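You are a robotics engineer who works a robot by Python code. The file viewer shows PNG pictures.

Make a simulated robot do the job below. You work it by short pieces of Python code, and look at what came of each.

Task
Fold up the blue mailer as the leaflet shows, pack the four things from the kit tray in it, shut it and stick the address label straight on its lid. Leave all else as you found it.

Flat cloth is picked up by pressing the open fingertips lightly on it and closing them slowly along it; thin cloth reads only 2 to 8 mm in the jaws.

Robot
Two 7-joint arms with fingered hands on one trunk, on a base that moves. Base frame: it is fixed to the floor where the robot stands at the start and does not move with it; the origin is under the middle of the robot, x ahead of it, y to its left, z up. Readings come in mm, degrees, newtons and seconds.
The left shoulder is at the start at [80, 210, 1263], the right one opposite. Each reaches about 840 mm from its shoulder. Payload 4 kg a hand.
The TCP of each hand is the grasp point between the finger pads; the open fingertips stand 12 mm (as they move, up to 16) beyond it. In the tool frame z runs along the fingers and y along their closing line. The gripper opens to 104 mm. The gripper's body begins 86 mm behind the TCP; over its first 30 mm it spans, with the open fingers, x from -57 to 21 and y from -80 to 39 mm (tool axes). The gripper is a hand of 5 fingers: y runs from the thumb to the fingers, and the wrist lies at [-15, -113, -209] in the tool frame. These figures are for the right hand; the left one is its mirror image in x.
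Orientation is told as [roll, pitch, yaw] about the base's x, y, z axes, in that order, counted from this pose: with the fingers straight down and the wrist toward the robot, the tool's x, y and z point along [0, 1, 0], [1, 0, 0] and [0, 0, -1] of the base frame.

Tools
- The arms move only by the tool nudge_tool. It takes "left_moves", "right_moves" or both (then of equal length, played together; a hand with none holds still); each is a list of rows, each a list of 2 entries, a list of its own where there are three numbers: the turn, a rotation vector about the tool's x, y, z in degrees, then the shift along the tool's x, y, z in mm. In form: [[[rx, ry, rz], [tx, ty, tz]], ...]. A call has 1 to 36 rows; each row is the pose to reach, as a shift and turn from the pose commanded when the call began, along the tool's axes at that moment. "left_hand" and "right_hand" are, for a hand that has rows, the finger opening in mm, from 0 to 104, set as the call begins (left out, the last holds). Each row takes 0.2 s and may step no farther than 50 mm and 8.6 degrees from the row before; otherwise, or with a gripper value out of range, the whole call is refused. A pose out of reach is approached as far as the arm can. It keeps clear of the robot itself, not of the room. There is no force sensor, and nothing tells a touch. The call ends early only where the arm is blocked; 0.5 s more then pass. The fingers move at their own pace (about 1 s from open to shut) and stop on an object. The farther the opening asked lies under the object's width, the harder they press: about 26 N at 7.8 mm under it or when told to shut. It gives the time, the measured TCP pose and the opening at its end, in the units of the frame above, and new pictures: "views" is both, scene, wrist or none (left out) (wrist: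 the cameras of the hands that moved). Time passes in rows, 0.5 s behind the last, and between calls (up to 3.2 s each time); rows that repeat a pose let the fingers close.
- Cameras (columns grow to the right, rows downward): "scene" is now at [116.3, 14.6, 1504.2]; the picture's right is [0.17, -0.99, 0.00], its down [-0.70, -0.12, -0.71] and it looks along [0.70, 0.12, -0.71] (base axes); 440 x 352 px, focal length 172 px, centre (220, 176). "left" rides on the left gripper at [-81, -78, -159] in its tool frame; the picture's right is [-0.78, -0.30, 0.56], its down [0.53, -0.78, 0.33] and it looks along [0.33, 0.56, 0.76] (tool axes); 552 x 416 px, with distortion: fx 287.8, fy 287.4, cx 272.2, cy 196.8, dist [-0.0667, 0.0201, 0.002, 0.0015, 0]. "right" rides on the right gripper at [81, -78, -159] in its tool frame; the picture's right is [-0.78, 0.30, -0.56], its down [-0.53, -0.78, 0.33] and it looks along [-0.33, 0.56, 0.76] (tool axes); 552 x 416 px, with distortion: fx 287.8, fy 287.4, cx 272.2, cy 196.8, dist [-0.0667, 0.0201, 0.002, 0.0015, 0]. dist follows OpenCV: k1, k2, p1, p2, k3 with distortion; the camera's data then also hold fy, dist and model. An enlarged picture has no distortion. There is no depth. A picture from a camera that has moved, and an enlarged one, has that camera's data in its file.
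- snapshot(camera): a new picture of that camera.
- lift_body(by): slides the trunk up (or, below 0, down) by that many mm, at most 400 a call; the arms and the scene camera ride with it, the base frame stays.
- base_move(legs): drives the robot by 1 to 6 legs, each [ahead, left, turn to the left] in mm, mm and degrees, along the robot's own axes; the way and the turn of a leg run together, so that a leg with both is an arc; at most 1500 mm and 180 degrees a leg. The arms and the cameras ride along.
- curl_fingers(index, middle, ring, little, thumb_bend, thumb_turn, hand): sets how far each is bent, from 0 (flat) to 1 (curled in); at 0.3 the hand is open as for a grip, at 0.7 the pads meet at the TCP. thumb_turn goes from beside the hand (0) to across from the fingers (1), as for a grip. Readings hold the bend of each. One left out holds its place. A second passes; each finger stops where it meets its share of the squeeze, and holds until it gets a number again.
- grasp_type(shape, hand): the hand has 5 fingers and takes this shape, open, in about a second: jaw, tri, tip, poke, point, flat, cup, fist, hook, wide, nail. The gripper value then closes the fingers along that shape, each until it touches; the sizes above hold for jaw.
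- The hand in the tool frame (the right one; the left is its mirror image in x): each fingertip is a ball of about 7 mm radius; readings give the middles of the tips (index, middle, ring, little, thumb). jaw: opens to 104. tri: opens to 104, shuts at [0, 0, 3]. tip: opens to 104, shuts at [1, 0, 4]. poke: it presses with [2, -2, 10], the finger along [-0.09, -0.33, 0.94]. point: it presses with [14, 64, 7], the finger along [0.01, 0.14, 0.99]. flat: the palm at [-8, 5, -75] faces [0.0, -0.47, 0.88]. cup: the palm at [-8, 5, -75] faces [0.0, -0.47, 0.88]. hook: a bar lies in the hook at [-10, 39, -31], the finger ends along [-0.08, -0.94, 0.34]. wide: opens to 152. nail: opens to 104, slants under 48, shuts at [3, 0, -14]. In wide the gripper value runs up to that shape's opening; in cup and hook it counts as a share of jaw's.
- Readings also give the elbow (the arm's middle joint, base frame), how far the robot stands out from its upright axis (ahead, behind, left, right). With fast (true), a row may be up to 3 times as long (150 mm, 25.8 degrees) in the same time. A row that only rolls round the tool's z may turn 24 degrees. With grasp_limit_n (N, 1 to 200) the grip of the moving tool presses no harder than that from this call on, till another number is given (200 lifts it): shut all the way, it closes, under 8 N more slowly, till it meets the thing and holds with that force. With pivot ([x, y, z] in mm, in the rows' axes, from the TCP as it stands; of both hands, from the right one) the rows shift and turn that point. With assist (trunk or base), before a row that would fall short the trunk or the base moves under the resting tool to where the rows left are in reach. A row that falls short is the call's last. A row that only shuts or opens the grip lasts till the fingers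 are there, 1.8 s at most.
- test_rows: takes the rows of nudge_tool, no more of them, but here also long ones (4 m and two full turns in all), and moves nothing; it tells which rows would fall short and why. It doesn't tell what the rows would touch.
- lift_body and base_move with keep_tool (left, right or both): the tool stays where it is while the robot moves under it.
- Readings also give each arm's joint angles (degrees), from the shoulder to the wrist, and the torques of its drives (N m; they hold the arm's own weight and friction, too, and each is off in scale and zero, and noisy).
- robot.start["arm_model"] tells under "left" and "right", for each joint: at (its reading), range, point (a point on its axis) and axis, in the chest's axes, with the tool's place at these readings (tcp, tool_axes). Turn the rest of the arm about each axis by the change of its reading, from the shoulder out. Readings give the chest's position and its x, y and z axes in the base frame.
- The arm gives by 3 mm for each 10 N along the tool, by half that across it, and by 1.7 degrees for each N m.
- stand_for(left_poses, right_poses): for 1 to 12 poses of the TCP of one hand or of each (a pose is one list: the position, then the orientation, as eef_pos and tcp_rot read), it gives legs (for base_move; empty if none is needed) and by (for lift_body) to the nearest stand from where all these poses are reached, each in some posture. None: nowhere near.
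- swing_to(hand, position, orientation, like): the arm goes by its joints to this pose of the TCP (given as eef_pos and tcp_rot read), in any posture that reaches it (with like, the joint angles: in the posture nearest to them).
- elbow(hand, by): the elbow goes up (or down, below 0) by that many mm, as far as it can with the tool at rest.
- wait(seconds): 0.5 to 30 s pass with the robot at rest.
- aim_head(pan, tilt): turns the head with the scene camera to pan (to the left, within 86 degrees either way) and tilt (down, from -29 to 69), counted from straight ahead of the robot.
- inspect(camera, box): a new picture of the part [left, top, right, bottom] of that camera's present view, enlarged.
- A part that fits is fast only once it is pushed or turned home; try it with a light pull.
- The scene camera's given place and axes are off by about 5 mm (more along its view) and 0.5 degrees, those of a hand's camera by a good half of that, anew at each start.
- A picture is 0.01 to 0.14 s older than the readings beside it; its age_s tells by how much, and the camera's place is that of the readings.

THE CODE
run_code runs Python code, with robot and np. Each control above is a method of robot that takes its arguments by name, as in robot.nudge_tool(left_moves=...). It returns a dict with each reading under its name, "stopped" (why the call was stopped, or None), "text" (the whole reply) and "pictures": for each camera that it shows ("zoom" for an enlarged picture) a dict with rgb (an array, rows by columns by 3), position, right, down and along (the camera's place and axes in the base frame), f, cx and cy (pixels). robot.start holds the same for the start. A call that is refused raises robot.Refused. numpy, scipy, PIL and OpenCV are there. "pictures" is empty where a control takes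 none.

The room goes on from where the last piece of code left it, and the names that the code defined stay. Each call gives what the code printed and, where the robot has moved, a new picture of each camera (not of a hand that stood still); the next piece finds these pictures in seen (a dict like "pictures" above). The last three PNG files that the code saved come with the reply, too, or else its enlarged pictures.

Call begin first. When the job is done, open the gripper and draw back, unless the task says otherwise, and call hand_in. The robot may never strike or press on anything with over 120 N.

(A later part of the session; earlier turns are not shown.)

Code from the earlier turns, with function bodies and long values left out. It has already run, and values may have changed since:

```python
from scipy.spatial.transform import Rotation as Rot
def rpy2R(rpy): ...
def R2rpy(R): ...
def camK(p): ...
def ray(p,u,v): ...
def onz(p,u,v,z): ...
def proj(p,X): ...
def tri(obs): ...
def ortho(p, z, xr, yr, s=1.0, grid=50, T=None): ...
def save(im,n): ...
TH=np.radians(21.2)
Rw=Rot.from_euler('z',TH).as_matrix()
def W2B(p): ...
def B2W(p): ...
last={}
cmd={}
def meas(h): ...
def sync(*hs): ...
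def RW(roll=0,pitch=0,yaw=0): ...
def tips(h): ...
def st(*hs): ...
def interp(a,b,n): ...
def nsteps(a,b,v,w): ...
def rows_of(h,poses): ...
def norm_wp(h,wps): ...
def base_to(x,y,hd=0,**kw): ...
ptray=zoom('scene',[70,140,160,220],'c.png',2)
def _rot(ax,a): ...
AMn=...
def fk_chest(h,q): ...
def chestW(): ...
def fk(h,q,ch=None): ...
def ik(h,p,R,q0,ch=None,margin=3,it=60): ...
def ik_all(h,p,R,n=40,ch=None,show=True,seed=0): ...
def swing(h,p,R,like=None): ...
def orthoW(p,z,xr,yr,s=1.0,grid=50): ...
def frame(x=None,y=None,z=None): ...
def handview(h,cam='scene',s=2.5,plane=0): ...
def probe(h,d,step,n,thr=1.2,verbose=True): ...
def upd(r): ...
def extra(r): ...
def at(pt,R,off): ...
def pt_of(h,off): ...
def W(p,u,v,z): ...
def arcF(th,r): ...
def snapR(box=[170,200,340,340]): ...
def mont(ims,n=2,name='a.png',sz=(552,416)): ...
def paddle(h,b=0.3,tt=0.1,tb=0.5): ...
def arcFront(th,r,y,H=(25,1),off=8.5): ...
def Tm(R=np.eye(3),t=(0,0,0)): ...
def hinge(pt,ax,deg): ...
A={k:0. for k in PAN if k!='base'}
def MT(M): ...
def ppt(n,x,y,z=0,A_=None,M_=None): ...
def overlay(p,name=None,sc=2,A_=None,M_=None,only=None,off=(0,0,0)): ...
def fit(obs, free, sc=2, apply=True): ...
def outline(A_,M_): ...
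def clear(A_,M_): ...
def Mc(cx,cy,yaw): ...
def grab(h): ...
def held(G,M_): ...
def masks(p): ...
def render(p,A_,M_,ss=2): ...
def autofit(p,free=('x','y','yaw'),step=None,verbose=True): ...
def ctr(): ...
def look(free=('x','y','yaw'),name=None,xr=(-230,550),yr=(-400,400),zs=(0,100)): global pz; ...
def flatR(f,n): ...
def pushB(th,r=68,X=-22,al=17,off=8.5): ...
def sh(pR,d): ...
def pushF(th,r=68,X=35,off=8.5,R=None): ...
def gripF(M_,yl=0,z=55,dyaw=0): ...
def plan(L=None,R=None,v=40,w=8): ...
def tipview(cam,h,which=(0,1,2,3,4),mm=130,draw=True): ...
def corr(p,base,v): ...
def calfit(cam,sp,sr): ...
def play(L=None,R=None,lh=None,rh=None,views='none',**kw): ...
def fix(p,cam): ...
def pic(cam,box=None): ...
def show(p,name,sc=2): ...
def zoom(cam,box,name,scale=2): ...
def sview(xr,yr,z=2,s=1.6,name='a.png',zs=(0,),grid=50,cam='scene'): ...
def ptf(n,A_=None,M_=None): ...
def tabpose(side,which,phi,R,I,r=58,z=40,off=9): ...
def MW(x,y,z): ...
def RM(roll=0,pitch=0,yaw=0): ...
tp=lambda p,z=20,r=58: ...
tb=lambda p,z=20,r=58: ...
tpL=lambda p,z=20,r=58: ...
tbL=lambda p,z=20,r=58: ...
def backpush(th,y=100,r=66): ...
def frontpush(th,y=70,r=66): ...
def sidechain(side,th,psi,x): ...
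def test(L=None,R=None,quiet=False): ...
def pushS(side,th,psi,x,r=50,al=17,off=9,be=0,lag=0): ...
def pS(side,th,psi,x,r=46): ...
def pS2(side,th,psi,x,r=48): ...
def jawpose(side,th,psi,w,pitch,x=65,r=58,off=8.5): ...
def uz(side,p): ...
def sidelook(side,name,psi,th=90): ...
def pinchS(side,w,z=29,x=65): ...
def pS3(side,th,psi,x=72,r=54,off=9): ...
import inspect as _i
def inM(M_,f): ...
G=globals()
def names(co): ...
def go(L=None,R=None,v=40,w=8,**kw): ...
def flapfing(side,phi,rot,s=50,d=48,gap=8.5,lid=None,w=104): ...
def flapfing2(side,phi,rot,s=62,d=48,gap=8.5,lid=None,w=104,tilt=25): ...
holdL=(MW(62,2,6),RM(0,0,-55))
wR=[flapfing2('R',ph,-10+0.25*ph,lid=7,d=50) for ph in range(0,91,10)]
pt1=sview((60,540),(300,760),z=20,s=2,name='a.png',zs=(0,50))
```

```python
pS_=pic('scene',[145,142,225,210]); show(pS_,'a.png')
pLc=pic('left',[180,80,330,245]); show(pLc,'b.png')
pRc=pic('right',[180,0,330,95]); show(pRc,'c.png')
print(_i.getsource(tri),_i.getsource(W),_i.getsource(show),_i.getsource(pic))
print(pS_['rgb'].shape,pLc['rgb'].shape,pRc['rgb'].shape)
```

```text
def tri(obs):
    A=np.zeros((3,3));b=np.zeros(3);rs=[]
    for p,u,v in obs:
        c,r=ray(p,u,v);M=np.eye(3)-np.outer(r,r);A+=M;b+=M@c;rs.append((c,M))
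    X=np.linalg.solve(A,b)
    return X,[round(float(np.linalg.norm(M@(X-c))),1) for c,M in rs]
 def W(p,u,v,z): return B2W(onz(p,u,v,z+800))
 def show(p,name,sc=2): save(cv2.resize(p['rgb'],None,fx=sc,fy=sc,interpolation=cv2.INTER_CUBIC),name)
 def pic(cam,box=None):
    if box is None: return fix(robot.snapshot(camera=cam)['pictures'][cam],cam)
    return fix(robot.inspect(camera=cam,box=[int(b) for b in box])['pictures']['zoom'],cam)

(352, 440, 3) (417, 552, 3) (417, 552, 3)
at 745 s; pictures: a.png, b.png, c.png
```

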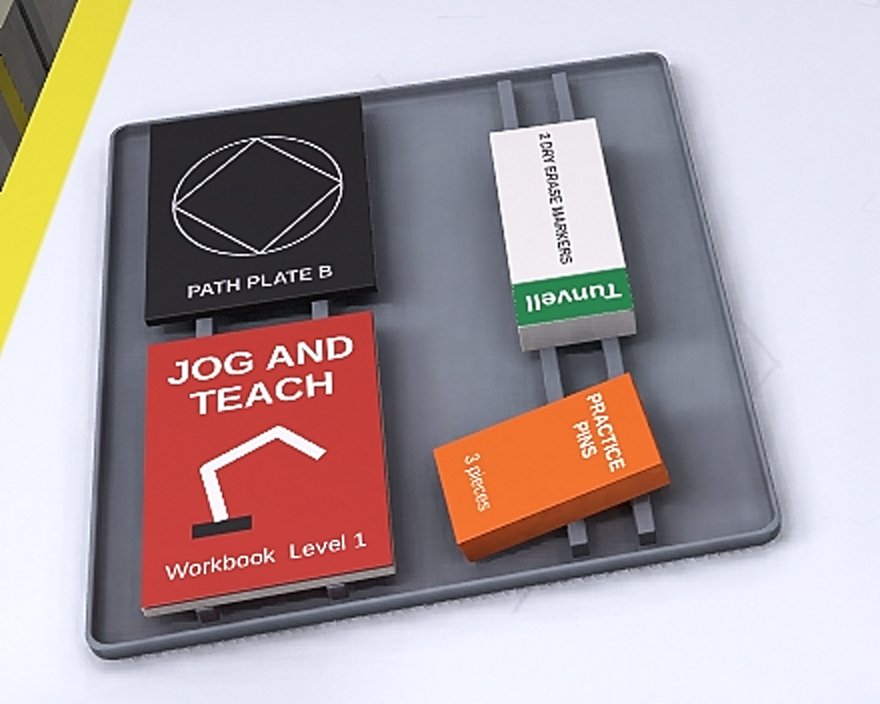

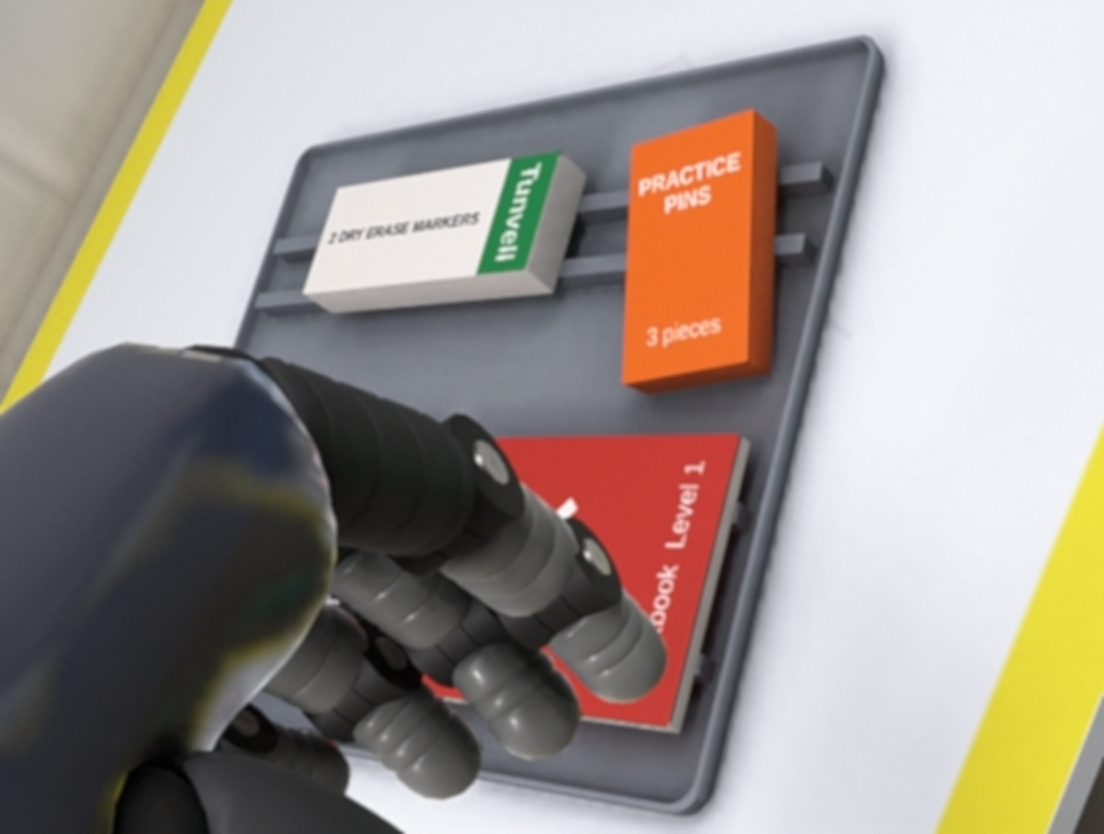

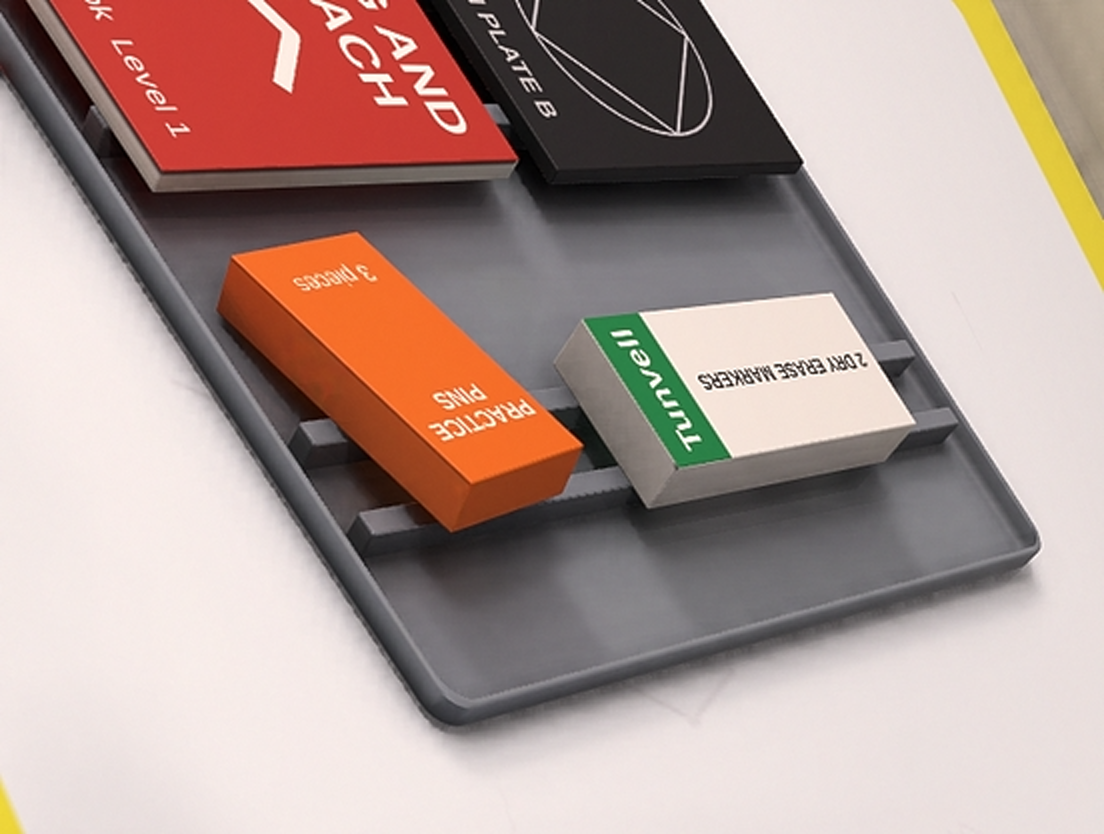

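```python
def T3(*o):
    X,res=tri([(p,(u+.5)/2-.5,(v+.5)/2-.5) for p,u,v in o]); X=B2W(X); return X,res
def W2(p,u,v,z): return W(p,(u+.5)/2-.5,(v+.5)/2-.5,z)
S_,L_,R_=pS_,pLc,pRc
pts={
'book near-right':[(S_,394,565),(L_,740,434),(R_,162,172)],
'book near-right bot':[(S_,395,574),(L_,750,440),(R_,154,191)],
'book near-left':[(S_,141,608),(L_,670,724)],
'book far-right':[(S_,373,311),(R_,517,160)],
'plate near-right':[(S_,376,283),(R_,556,168)],
'plate near-right bot':[(S_,376,292),(R_,551,184)],
'plate far-right':[(S_,361,96),(R_,803,161)],
'mk near-left':[(S_,517,326),(L_,527,271),(R_,584,319)],
'mk near-right':[(S_,634,311),(L_,561,152),(R_,676,466)],
'mk near-right bot':[(S_,636,334),(L_,586,175),(R_,646,508)],
'mk far-left':[(S_,490,131),(L_,304,292),(R_,833,293)],
'mk far-right':[(S_,595,118),(L_,338,188),(R_,915,423)],
'pin near-left':[(S_,457,545),(L_,748,362),(R_,233,256)],
'pin near-right':[(S_,667,466),(L_,754,110),(R_,471,483)],
'pin near-right bot':[(S_,669,483),(L_,776,129),(R_,452,531)],
'pin far-left':[(S_,433,449),(L_,623,381),(R_,358,232)],
'pin far-right':[(S_,628,373),(L_,633,145),(R_,583,447)],
'rail':[(S_,655,531),(L_,820,162),(R_,372,533)],
}
PT={}
for k,o in pts.items():
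    X,res=T3(*o); PT[k]=X; print(k,X,res)
for k,(u,v,z) in {'book far-left':(148,342,PT['book near-right'][2]),'plate near-left':(145,318,PT['plate near-right'][2]),'plate far-left':(151,123,PT['plate near-right'][2])}.items():
    PT[k]=W2(S_,u,v,z); print(k,PT[k])
for it in ('book','plate','mk','pin'):
    c=[PT[it+' '+k] for k in ('near-right','far-right','far-left','near-left')]
    c=np.array(c); e1=(c[1]-c[0]+c[2]-c[3])/2; e2=(c[3]-c[0]+c[2]-c[1])/2
    print(it,c.mean(0),np.linalg.norm(e1),np.linalg.norm(e2),np.degrees(np.arctan2(e1[1],e1[0])),np.degrees(np.arctan2(e2[1],e2[0]))-90,e1[2],e2[2])
```

```text
book near-right [141.1 499.   22.9] [1.3, 1.0, 0.6]
book near-right bot [140.6 498.9  17. ] [0.8, 0.8, 0.3]
book near-left [118.6 600.4  23.1] [0.4, 0.4]
book far-right [282.3 529.1  25.7] [0.4, 0.4]
plate near-right [301.2 531.   24.4] [0.8, 0.8]
plate near-right bot [303.3 532.3  17. ] [0.2, 0.2]
plate far-right [436.6 560.4  24.6] [0.4, 0.4]
mk near-left [266.4 457.8  34.1] [0.3, 0.8, 0.7]
mk near-right [277.  404.6  34.1] [1.2, 0.7, 0.6]
mk near-right bot [277.5 404.4  16.4] [0.7, 0.4, 0.4]
mk far-left [397.3 485.6  35.5] [0.9, 1.1, 0.4]
mk far-right [408.7 432.9  35.2] [0.8, 0.6, 0.4]
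pin near-left [151.7 473.1  22.8] [0.9, 0.5, 0.6]
pin near-right [182.1 384.7  40.6] [2.5, 1.5, 1.3]
pin near-right bot [183.6 383.1  24.9] [0.7, 0.4, 0.5]
pin far-left [202.7 490.   23.1] [0.4, 0.2, 0.2]
pin far-right [233.6 403.1  40.1] [0.2, 0.2, 0.2]
rail [165.  389.3  14.9] [1.2, 1.0, 0.7]
book far-left [264.9 632.9  22.9]
plate near-left [278.6 637.2  24.4]
plate far-left [415.1 667.2  24.4]
book [201.7 565.3  23.7] 147.13454100869833 104.4941286262151 12.26079117642926 10.99363152781585 1.3045505345291417 -1.3045505345291417
plate [357.9 598.9  24.5] 139.15426165605885 108.71339492504598 12.32983383332027 11.68211028645321 0.07860328058501409 -0.07860328058501409
mk [337.3 445.2  34.7] 134.25430859058366 54.03915675342211 12.060643249087738 11.716760435848101 1.231726160709627 0.10643547783740814
pin [192.5 437.7  31.6] 54.1969556802938 94.44376548690528 19.063332848163817 19.2783706329554 -0.1107028816175557 -17.436683840249714
at 745 s; pictures: none, as the robot has not moved
```

```python
p_start=fix(robot.start['pictures']['scene'],'scene')
i0=orthoW(p_start,10,(60,540),(280,740),2,50); i1=orthoW(pt1,10,(60,540),(280,740),2,50)
save(np.hstack([i0,i1]),'a.png')
print([ (k,v['rgb'].shape,np.round(B2W(v['position'])),round(v['f'])) for k,v in G.items() if isinstance(v,dict) and 'rgb' in v and 'position' in v])
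print({k:last[k] for k in last if 'stand' in k or 'out' in k or 'robot' in k})
```

```text
[('ptray', (352, 440, 3), array([-163.,    4.,  690.]), 758), ('pz', (352, 440, 3), array([-293.,   -4.,  664.]), 438), ('pn', (417, 552, 3), array([ 90., -89., 298.]), 846), ('pz1', (352, 440, 3), array([-255.,   36.,  654.]), 1053), ('pz2', (352, 440, 3), array([-266.,  -47.,  652.]), 218), ('pa', (417, 552, 3), array([-15., 108., 174.]), 887), ('pzL', (352, 440, 3), array([-325.,    1.,  688.]), 643), ('pzR', (352, 440, 3), array([-325.,    1.,  688.]), 654), ('pzL2', (352, 440, 3), array([-326.,    1.,  689.]), 643), ('R_', (417, 552, 3), array([-213.,   42.,  416.]), 1021), ('SR', (417, 552, 3), array([-109., -233.,  323.]), 333), ('SL', (417, 552, 3), array([-184.,  238.,  344.]), 335), ('SS', (352, 440, 3), array([-338.,   -0.,  663.]), 272), ('SR2', (417, 552, 3), array([-109., -232.,  323.]), 333), ('SL2', (417, 552, 3), array([-183.,  235.,  344.]), 335), ('SS2', (352, 440, 3), array([-329.,   -3.,  652.]), 272), ('p1', (352, 440, 3), array([-378.,  -52.,  574.]), 722), ('p2', (352, 440, 3), array([-377.,  -53.,  573.]), 892), ('pb', (417, 552, 3), array([-15., 109., 174.]), 887), ('pc', (417, 552, 3), array([-11., -92., 173.]), 889), ('pt1', (352, 440, 3), array([-282.,  324.,  664.]), 654), ('pS_', (352, 440, 3), array([-282.,  324.,  664.]), 892), ('pLc', (417, 552, 3), array([-160.,  614.,  398.]), 714), ('pRc', (417, 552, 3), array([-213.,   42.,  416.]), 1021), ('S_', (352, 440, 3), array([-282.,  324.,  664.]), 892), ('L_', (417, 552, 3), array([-160.,  614.,  398.]), 714), ('p_start', (352, 440, 3), array([-486.,   23.,  694.]), 172)]
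{'robot x, y, heading': [93.6, 331.0, 21.1], 'stands out': [426.0, 270.0, 509.0, 497.0], "left joints allow a turn about the tool's z of": [150.0, -70.0], "right joints allow a turn about the tool's z of": [40.0, -140.0], 'left hand out of reach, approached as far as the arm can': 'row 1', 'right hand out of reach, approached as far as the arm can': 'row 1'}
at 745 s; pictures: a.png
```

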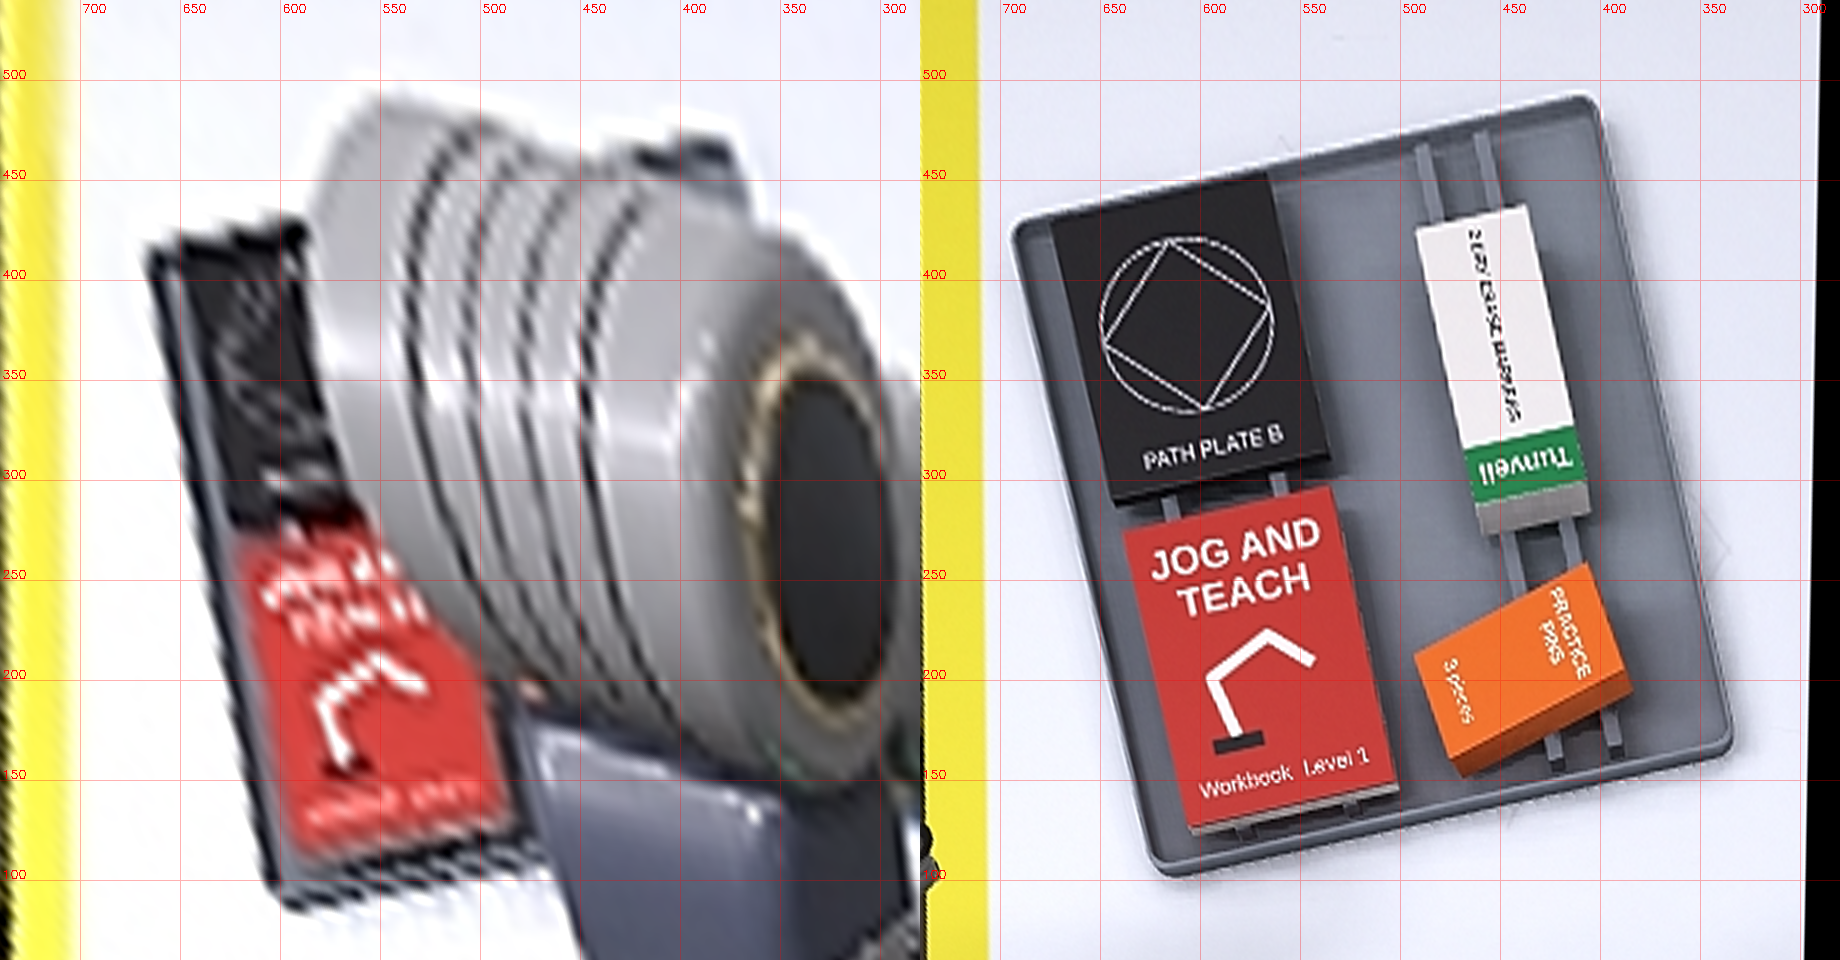

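```python
print(ptray.keys())
pt0=fix(ptray,'scene')
i0=orthoW(pt0,10,(60,540),(280,740),2,50)
save(np.hstack([i0,i1]),'a.png')
```

```text
dict_keys(['position', 'right', 'down', 'along', 'f', 'cx', 'cy', 'age_s', 'rgb'])
at 745 s; pictures: a.png
```

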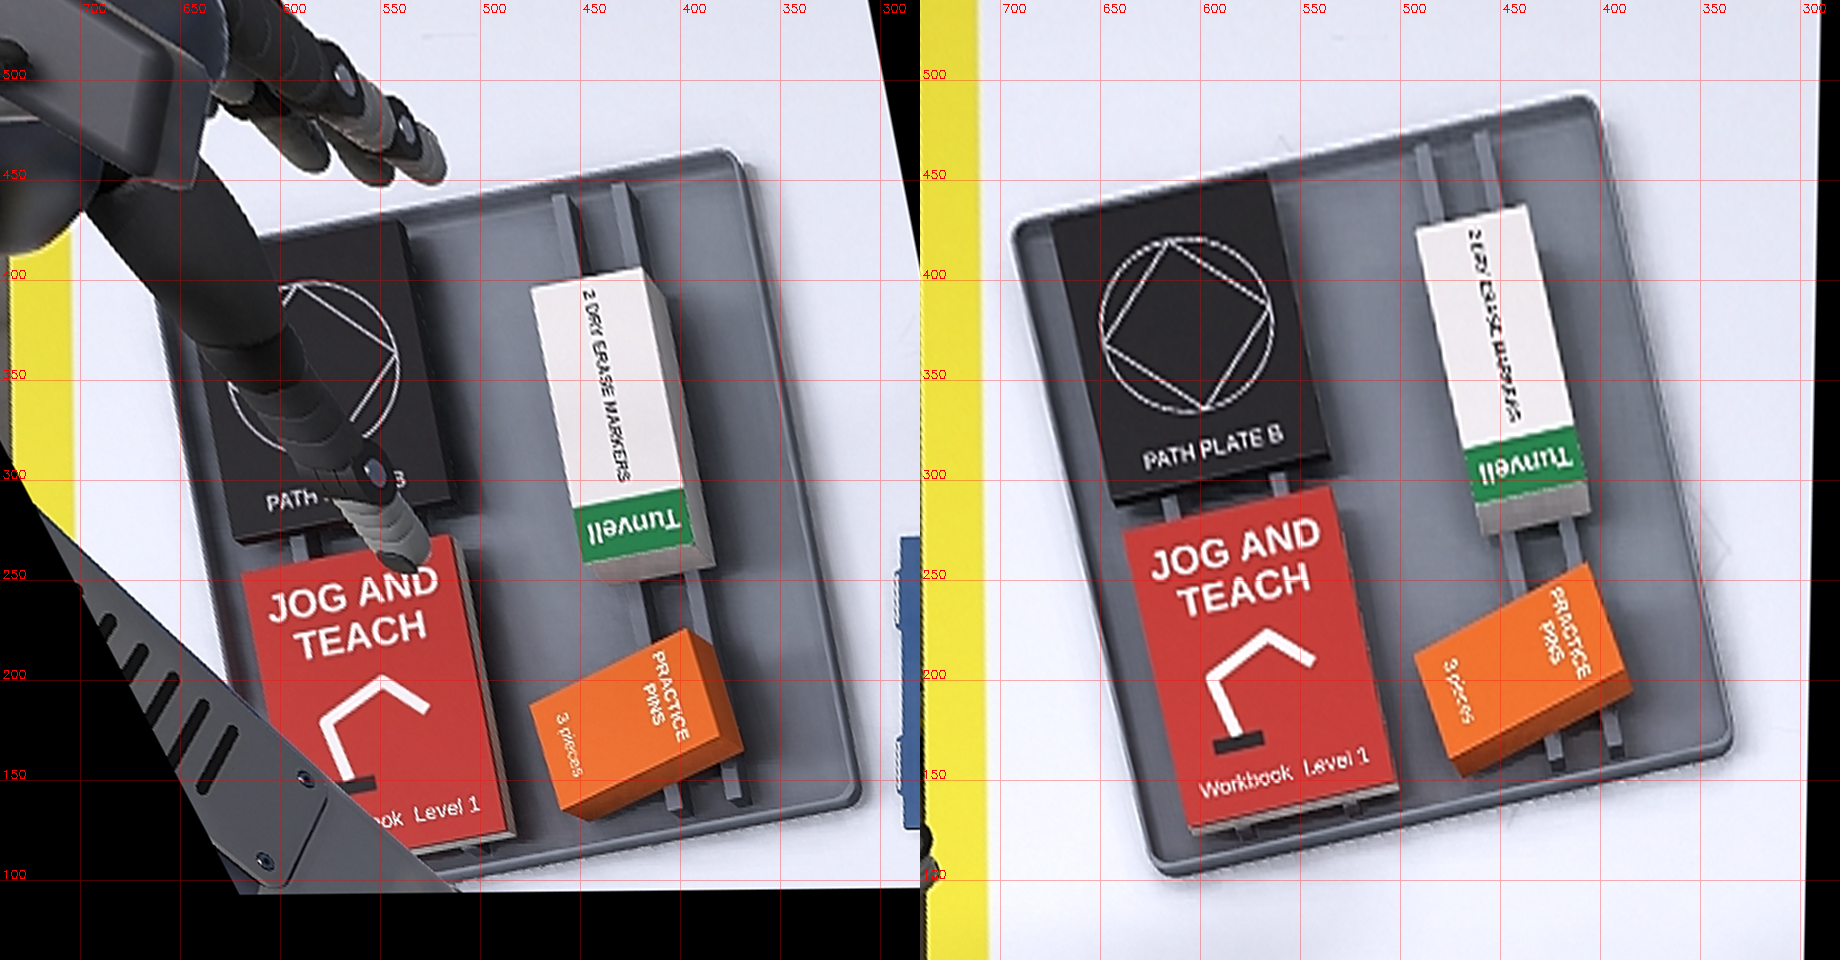

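```python
upd(robot.grasp_type(shape='wide',hand='left'))
for w_ in (130,120,110,100):
    go(L=[None]*4,lh=w_); print(w_,last['left_grip_width'],np.round(last['left_fingertips'],1).tolist())
gp=(np.array([357.9,598.9,19.]),RW(0,0,-78))
r_=robot.stand_for(left_poses=[list(W2B(gp[0]))+list(R2rpy(Rw@gp[1])),list(W2B(gp[0]+[0,0,100]))+list(R2rpy(Rw@gp[1]))]); print(r_['text'])
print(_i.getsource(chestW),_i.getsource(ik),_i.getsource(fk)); print(AMn['left']['rg'])
```

```text
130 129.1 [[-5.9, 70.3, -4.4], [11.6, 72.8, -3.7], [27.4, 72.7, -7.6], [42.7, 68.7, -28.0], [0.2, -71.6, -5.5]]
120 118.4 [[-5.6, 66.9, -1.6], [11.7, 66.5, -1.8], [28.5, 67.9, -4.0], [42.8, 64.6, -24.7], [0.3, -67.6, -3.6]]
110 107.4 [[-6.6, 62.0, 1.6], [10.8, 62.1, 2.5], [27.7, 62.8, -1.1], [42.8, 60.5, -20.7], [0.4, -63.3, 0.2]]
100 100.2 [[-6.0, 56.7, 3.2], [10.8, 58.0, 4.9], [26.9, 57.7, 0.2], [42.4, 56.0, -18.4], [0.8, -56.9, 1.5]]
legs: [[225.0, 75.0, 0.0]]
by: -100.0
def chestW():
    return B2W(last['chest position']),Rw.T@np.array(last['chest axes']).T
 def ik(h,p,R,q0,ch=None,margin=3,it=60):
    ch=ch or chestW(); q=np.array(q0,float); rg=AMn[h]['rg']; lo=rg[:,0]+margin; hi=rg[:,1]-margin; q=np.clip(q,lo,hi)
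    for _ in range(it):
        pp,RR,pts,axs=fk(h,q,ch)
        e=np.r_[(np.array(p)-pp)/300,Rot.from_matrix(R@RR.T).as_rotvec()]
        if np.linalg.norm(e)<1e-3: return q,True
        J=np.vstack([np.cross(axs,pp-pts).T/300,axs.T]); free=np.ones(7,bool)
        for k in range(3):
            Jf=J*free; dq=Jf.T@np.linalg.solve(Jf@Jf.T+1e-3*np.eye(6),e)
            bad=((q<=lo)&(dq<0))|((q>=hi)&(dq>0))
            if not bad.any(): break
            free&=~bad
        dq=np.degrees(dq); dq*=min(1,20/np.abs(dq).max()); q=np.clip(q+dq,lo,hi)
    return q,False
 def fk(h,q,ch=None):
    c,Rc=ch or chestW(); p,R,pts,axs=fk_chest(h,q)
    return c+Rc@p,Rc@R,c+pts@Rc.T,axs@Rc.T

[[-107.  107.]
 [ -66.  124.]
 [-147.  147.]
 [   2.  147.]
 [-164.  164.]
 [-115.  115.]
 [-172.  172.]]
at 752 s; pictures: scene, left
```

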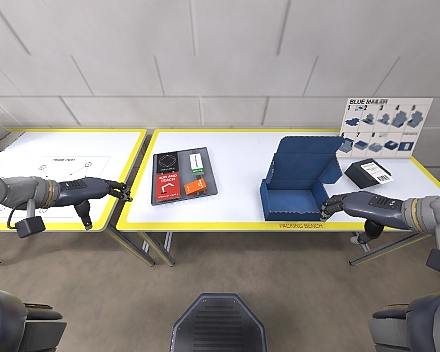

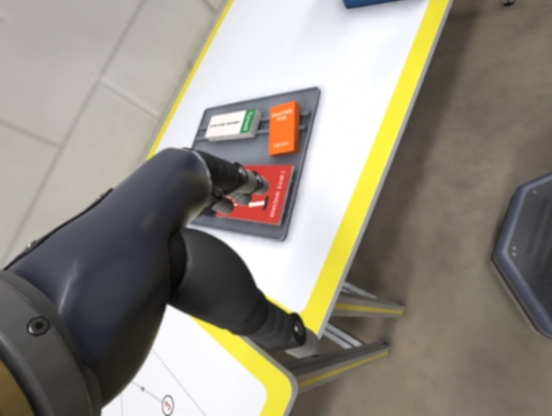

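```python
def basepose():
    bx,by,bh=last['robot x, y, heading']; return B2W([bx,by,800])[:2],bh-np.degrees(TH)
def chest_at(x,y,hd=0,dz=0):
    b,h=basepose(); c,Rc=chestW(); Rz=Rot.from_euler('z',hd-h,degrees=True).as_matrix()
    return np.array([x,y,dz])+Rz@(c-np.array([b[0],b[1],0])),Rz@Rc
def best(h,poses,ch,n=8):
    out=[]
    for p,R in poses:
        o=ik_all(h,p,R,n=n,ch=ch,show=False)
        o=[k for k in o if abs(k[0][6])<110]
        out.append((round(o[0][3]),np.round(o[0][0]).astype(int).tolist()) if o else None)
    return out
print(chestW()[0])
gb=(np.array([201.7,565.3,19.]),RW(0,0,-78))
for x,y,hd,dz in [(-300,420,-25,0),(-300,420,-25,-70),(-280,400,-30,-40),(-260,450,0,-70),(-230,420,0,-70),(-260,420,-15,-70),(-260,480,-20,-70)]:
    print((x,y,hd,dz),best('left',[gp,sh(gp,[0,0,100]),gb],chest_at(x,y,hd,dz)))
pf=pic('scene'); save(orthoW(pf,-795,(-700,700),(-400,1200),0.6,100),'a.png'); zoom('scene',[90,200,260,352],'b.png')
```

```text
[-400.8  327.6  440.8]
(-300, 420, -25, 0) [(36, [59, 56, -60, 38, 84, -75, -87]), (40, [67, 82, -102, 51, -51, 65, 99]), (17, [-90, -28, 113, 86, -118, 87, 106])]
(-300, 420, -25, -70) [(41, [66, 73, -92, 49, -64, 68, 99]), (34, [68, 90, -100, 55, -48, 69, 104]), (16, [91, 40, -72, 94, 72, -88, -62])]
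(-280, 400, -30, -40) [(32, [75, 55, -60, 53, 82, -82, -82]), (27, [80, 91, -109, 61, -41, 64, 98]), (18, [-75, -28, 114, 95, -117, 97, 106])]
(-260, 450, 0, -70) [(37, [26, 79, -104, 39, -48, 61, 100]), (33, [26, 73, -59, 46, 89, -82, -65]), (38, [49, 46, -73, 89, 73, -77, -51])]
(-230, 420, 0, -70) [(38, [33, 61, -63, 50, 86, -77, -72]), (30, [34, 70, -60, 56, 89, -85, -63]), (34, [60, 42, -76, 95, 72, -81, -54])]
(-260, 420, -15, -70) [(49, [57, 72, -91, 55, -68, 66, 105]), (32, [59, 91, -102, 61, 132, -65, -72]), (25, [82, 39, -76, 98, 71, -86, -58])]
(-260, 480, -20, -70) [(37, [57, 55, -63, 63, 80, -78, -65]), (29, [57, 64, -59, 69, 84, -86, -56]), (23, [84, 35, -79, 103, 65, -84, -50])]
at 752 s; pictures: a.png, b.png
```

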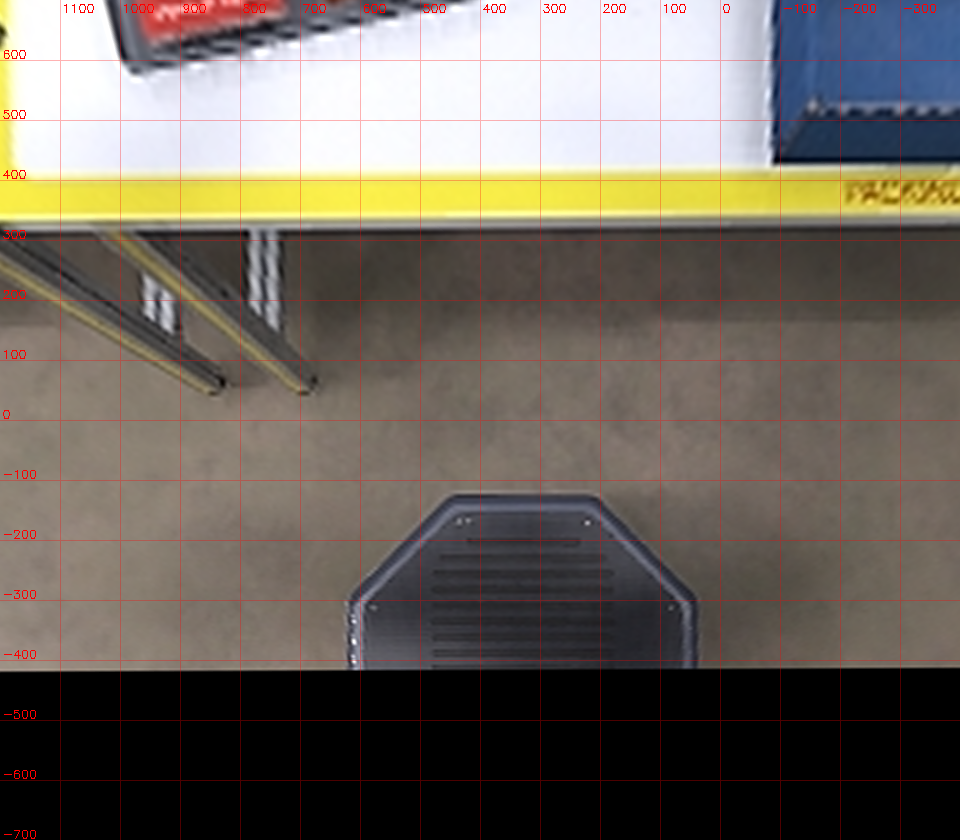

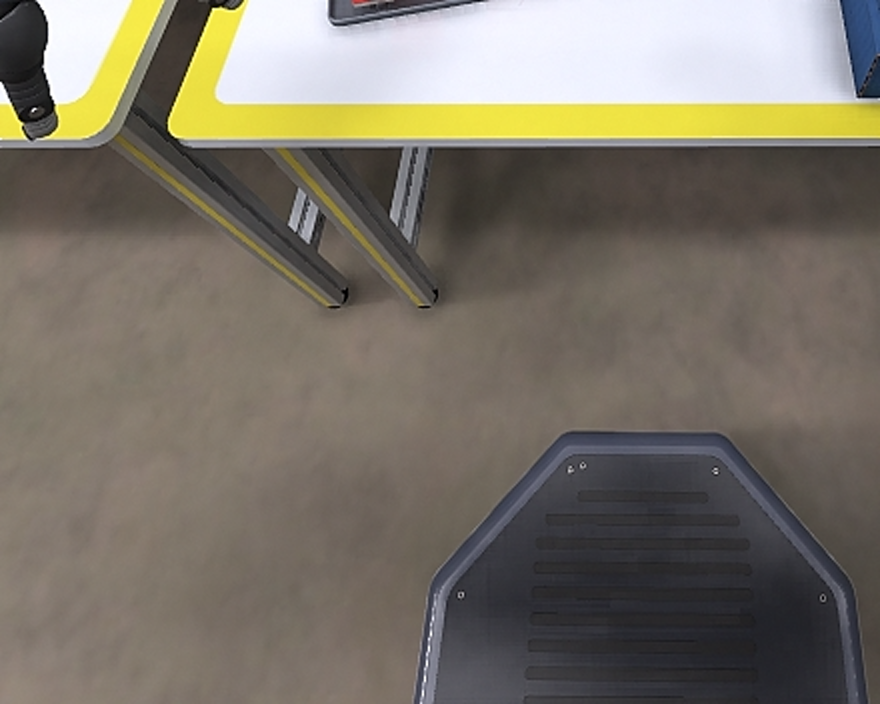

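```python
b_,h_=basepose()
parkR=(np.array([b_[0]+140,b_[1]-440,90.]),RW(0,0,20))
midR=(np.array([b_[0]+220,b_[1]-420,230.]),RW(0,0,30))
assert test(R=[midR,parkR])
go(R=[midR,parkR],v=35); st('right')
r_=upd(robot.lift_body(by=-50)); sync()
base_to(-245,430); st()
hov=sh(gp,[0,0,75])
print(test(L=[(np.array([200,660,160.]),RW(0,0,-60)),hov,gp]))
```

```text
right hand would fall short: row 1, 2 (row 1: joint 1, 6 at its end (1 is at the shoulder); short by 77.0 mm and 5.0 degrees; another posture of the arm reaches the last pose; with assist the robot looks for a place from which the rows are in reach)
Traceback (most recent call last):
  File "code134", line 4, in <module>
    assert test(R=[midR,parkR])
           ~~~~^^^^^^^^^^^^^^^^
AssertionError
at 752 s; pictures: scene
```

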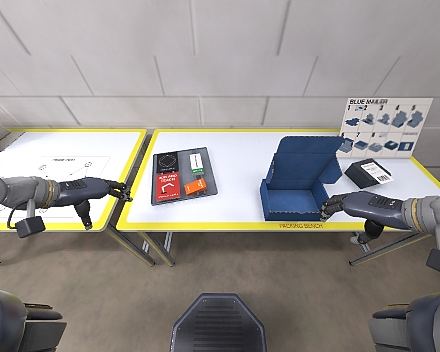

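```python
for c_ in [([160,-400,-60],RW(0,0,20)),([140,-380,-150],RW(0,0,20)),([200,-380,-100],RW(0,-10,30)),([180,-420,0],RW(0,10,0)),([150,-360,-200],RW(0,10,60))]:
    pp_=(np.array([b_[0]+c_[0][0],b_[1]+c_[0][1],c_[0][2]]),c_[1])
    mid_=(np.array([b_[0]+290,b_[1]-380,100.]),RW(0,0,30))
    print(c_[0]); test(R=[mid_,pp_]); ik_all('right',*pp_,n=4)
```

```text
[160, -400, -60]
every row is in reach
[ 103.   -8.   -8.   95.   33. -103. -113.] elb [-312.  178.  147.] wr [-344. -121.  149.] mg 4
[140, -380, -150]
every row is in reach
[ 104.   -9.   -3.   78.   31.  -90. -127.] elb [-309.  181.  148.] wr [-364. -101.   59.] mg 3
[200, -380, -100]
every row is in reach
[ 103.   -5.  -12.   80.   39. -101. -122.] elb [-318.  160.  143.] wr [-323. -135.   86.] mg 4
[180, -420, 0]
every row is in reach
[103. -10. -17. 111.  24. -98. -82.] elb [-314.  187.  149.] wr [-297. -103.  226.] mg 4
[  39.   86.  143.  111.  -53.  -70. -169.] elb [-84. -64. 434.] wr [-297. -103.  226.] mg 3
[150, -360, -200]
every row is in reach
[ 103.   -7.  -21.   69.   14.  -85. -146.] elb [-318.  172.  145.] wr [-277. -101.   26.] mg 4
[-104.  -63.   -1.   69.   56.   24.  -13.] elb [-257. -151.  322.] wr [-277. -101.   26.] mg 3
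at 752 s; pictures: scene
```

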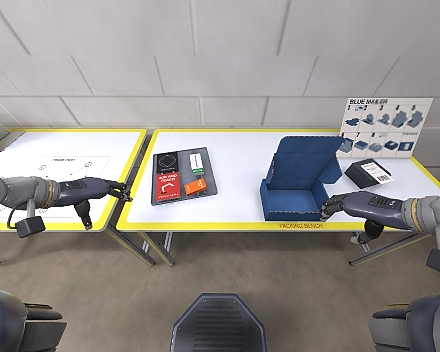

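```python
for c_ in [([200,-640,200],RW(0,0,-20)),([190,-680,150],RW(0,0,-40)),([180,-720,150],RW(0,0,-60)),([190,-620,50],RW(0,0,-45))]:
    pp_=(np.array([b_[0]+c_[0][0],b_[1]+c_[0][1],c_[0][2]]),c_[1])
    mid_=(np.array([b_[0]+310,b_[1]-480,230.]),RW(0,0,10))
    print(c_[0]); test(R=[mid_,pp_]); ik_all('right',*pp_,n=3)
```

```text
[200, -640, 200]
every row is in reach
[ 101.   43.  -18.   89.   47. -104.  -43.] elb [-366.  -67.  207.] wr [-314. -283.  409.] mg 6
[190, -680, 150]
every row is in reach
[ 97.  36. -14.  86.  33. -91. -34.] elb [-349.  -43.  188.] wr [-309. -287.  359.] mg 10
[180, -720, 150]
every row is in reach
[ 96.  38. -15.  83.  22. -84. -16.] elb [-346.  -52.  193.] wr [-292. -297.  359.] mg 11
[ -54.  -62.  106.   83. -127.   64. -169.] elb [-494.  -84.  295.] wr [-292. -297.  359.] mg 3
[190, -620, 50]
every row is in reach
[100.  15. -16.  93.  26. -78. -36.] elb [-340.   58.  147.] wr [-303. -218.  259.] mg 7
at 752 s; pictures: scene
```

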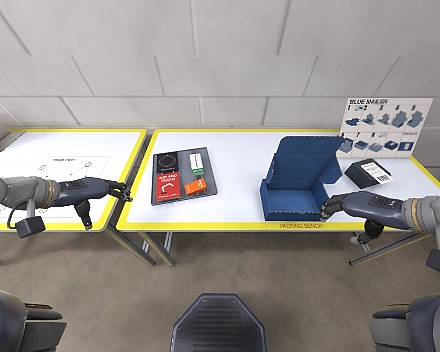

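```python
parkR=(np.array([b_[0]+205,b_[1]-690,220.]),RW(0,0,-40))
midR=(np.array([b_[0]+310,b_[1]-480,250.]),RW(0,0,10))
assert test(R=[midR,parkR])
go(R=[midR,parkR],v=35)
r_=upd(robot.lift_body(by=-50)); sync()
base_to(-245,430); st()
hov=sh(gp,[0,0,60]); via=(np.array([220,670,150.]),RW(0,0,-60))
assert test(L=[via,hov,gp])
go(L=[via,hov],v=25,lh=122); st('left')
pt2=sview((60,540),(300,760),z=24,s=2,name='a.png',zs=(0,120))
pL2_=pic('left'); save(orthoW(pL2_,24,(200,520),(480,740),3,20),'b.png')
```

```text
every row is in reach
base [-242.4  428.3] -0.10000000000000142 None
left pos [110.4 725.7 188.4] rpy [ -0.3   0.1 -39.7] err [0. 0. 0.] w 100.0 q [ 90.  51. -60. 121.  81. -98. -23.] elb [-181.1  861.5  197.8]
right pos [ -41.2 -260.8  169.6] rpy [  0.2   0.  -40.3] err [0. 0. 0.] w 61.0 q [ 94.  47. -12.  85.  34. -99. -28.] elb [-186.5   13.   170.5]
every row is in reach
left pos [356.3 600.2  78. ] rpy [  0.2   0.3 -77.9] err [-1.6  1.3 -1. ] w 117.6 q [ 31.  65. -60.  51.  86. -80. -68.] elb [ 53.  787.  252.8]
at 763 s; pictures: scene, right, left, a.png, b.png
```

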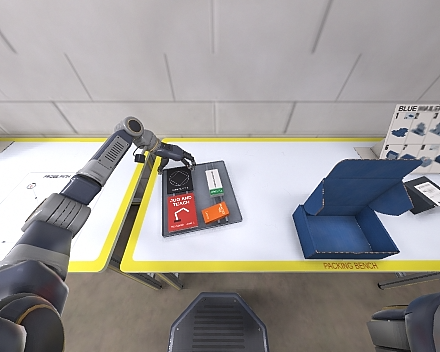

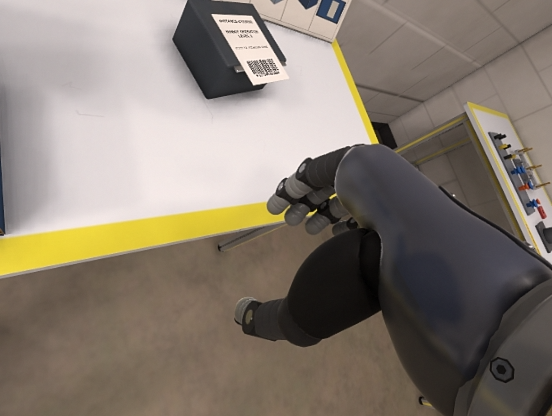

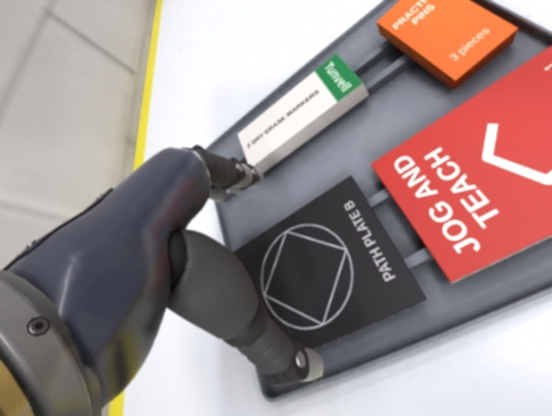

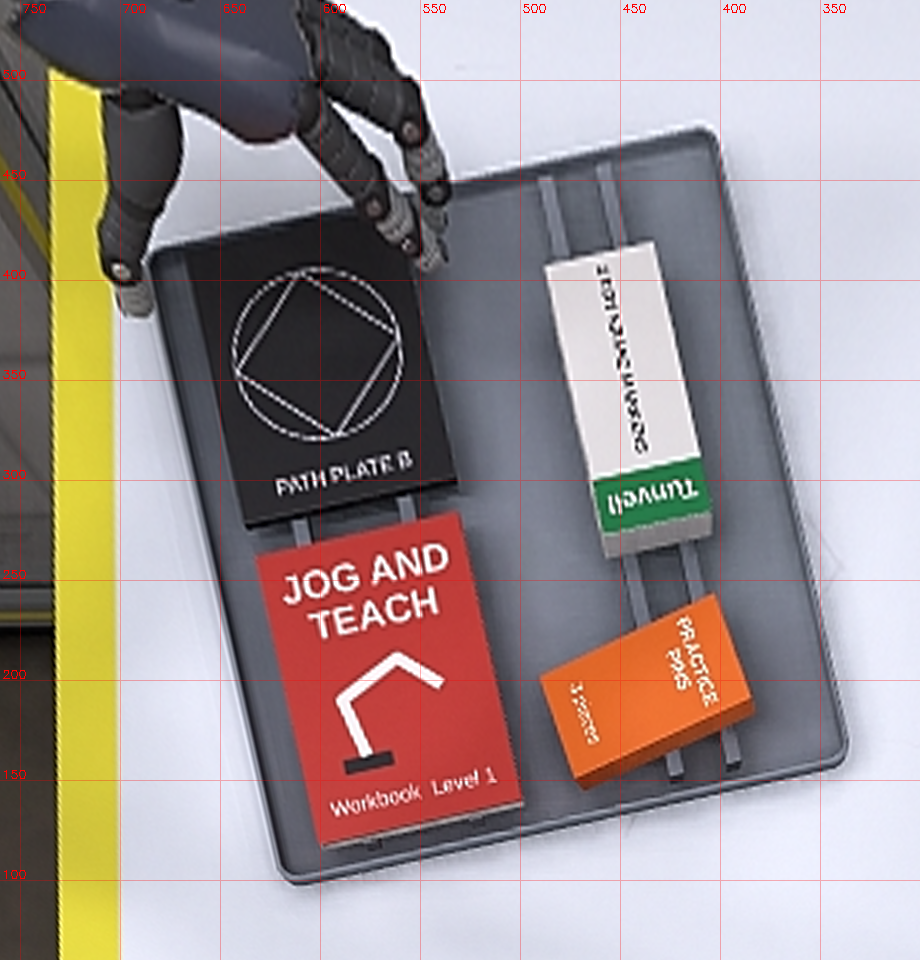

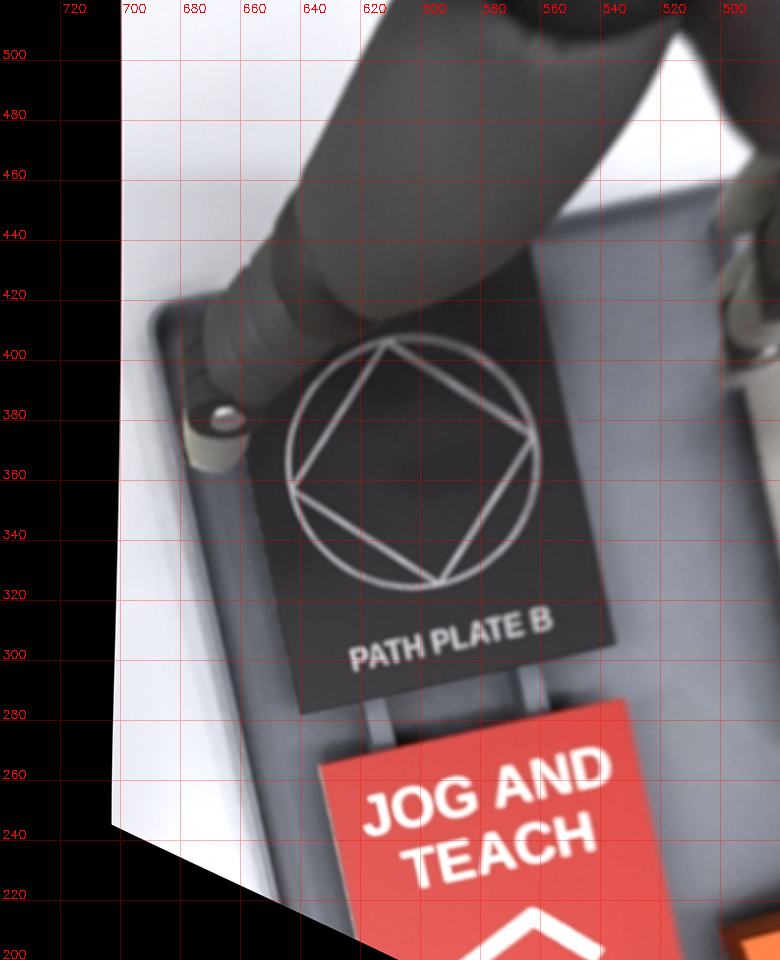

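```python
gp=(np.array([360.5,600.,19.5]),RW(0,0,-78))
go(L=[sh(gp,[0,0,20])],v=10); go(L=[gp],v=4); st('left'); print(tips('left'))
pL2_=pic('left'); show(pL2_,'b.png')
pt2=sview((250,480),(500,720),z=None,name='a.png',zs=(0,100))
```

```text
left pos [359.2 600.8  19.3] rpy [  0.2   0.3 -78. ] err [-1.3  0.8 -0.2] w 117.6 q [ 28.  61. -61.  43.  86. -74. -76.] elb [ 53.7 772.8 235.9]
[[366.5 535.6  18.8]
 [383.7 537.1  20.4]
 [399.7 538.1  24.1]
 [415.1 545.6  43.6]
 [345.  667.5  23.9]]
at 765 s; pictures: scene, left, b.png, a.png
```

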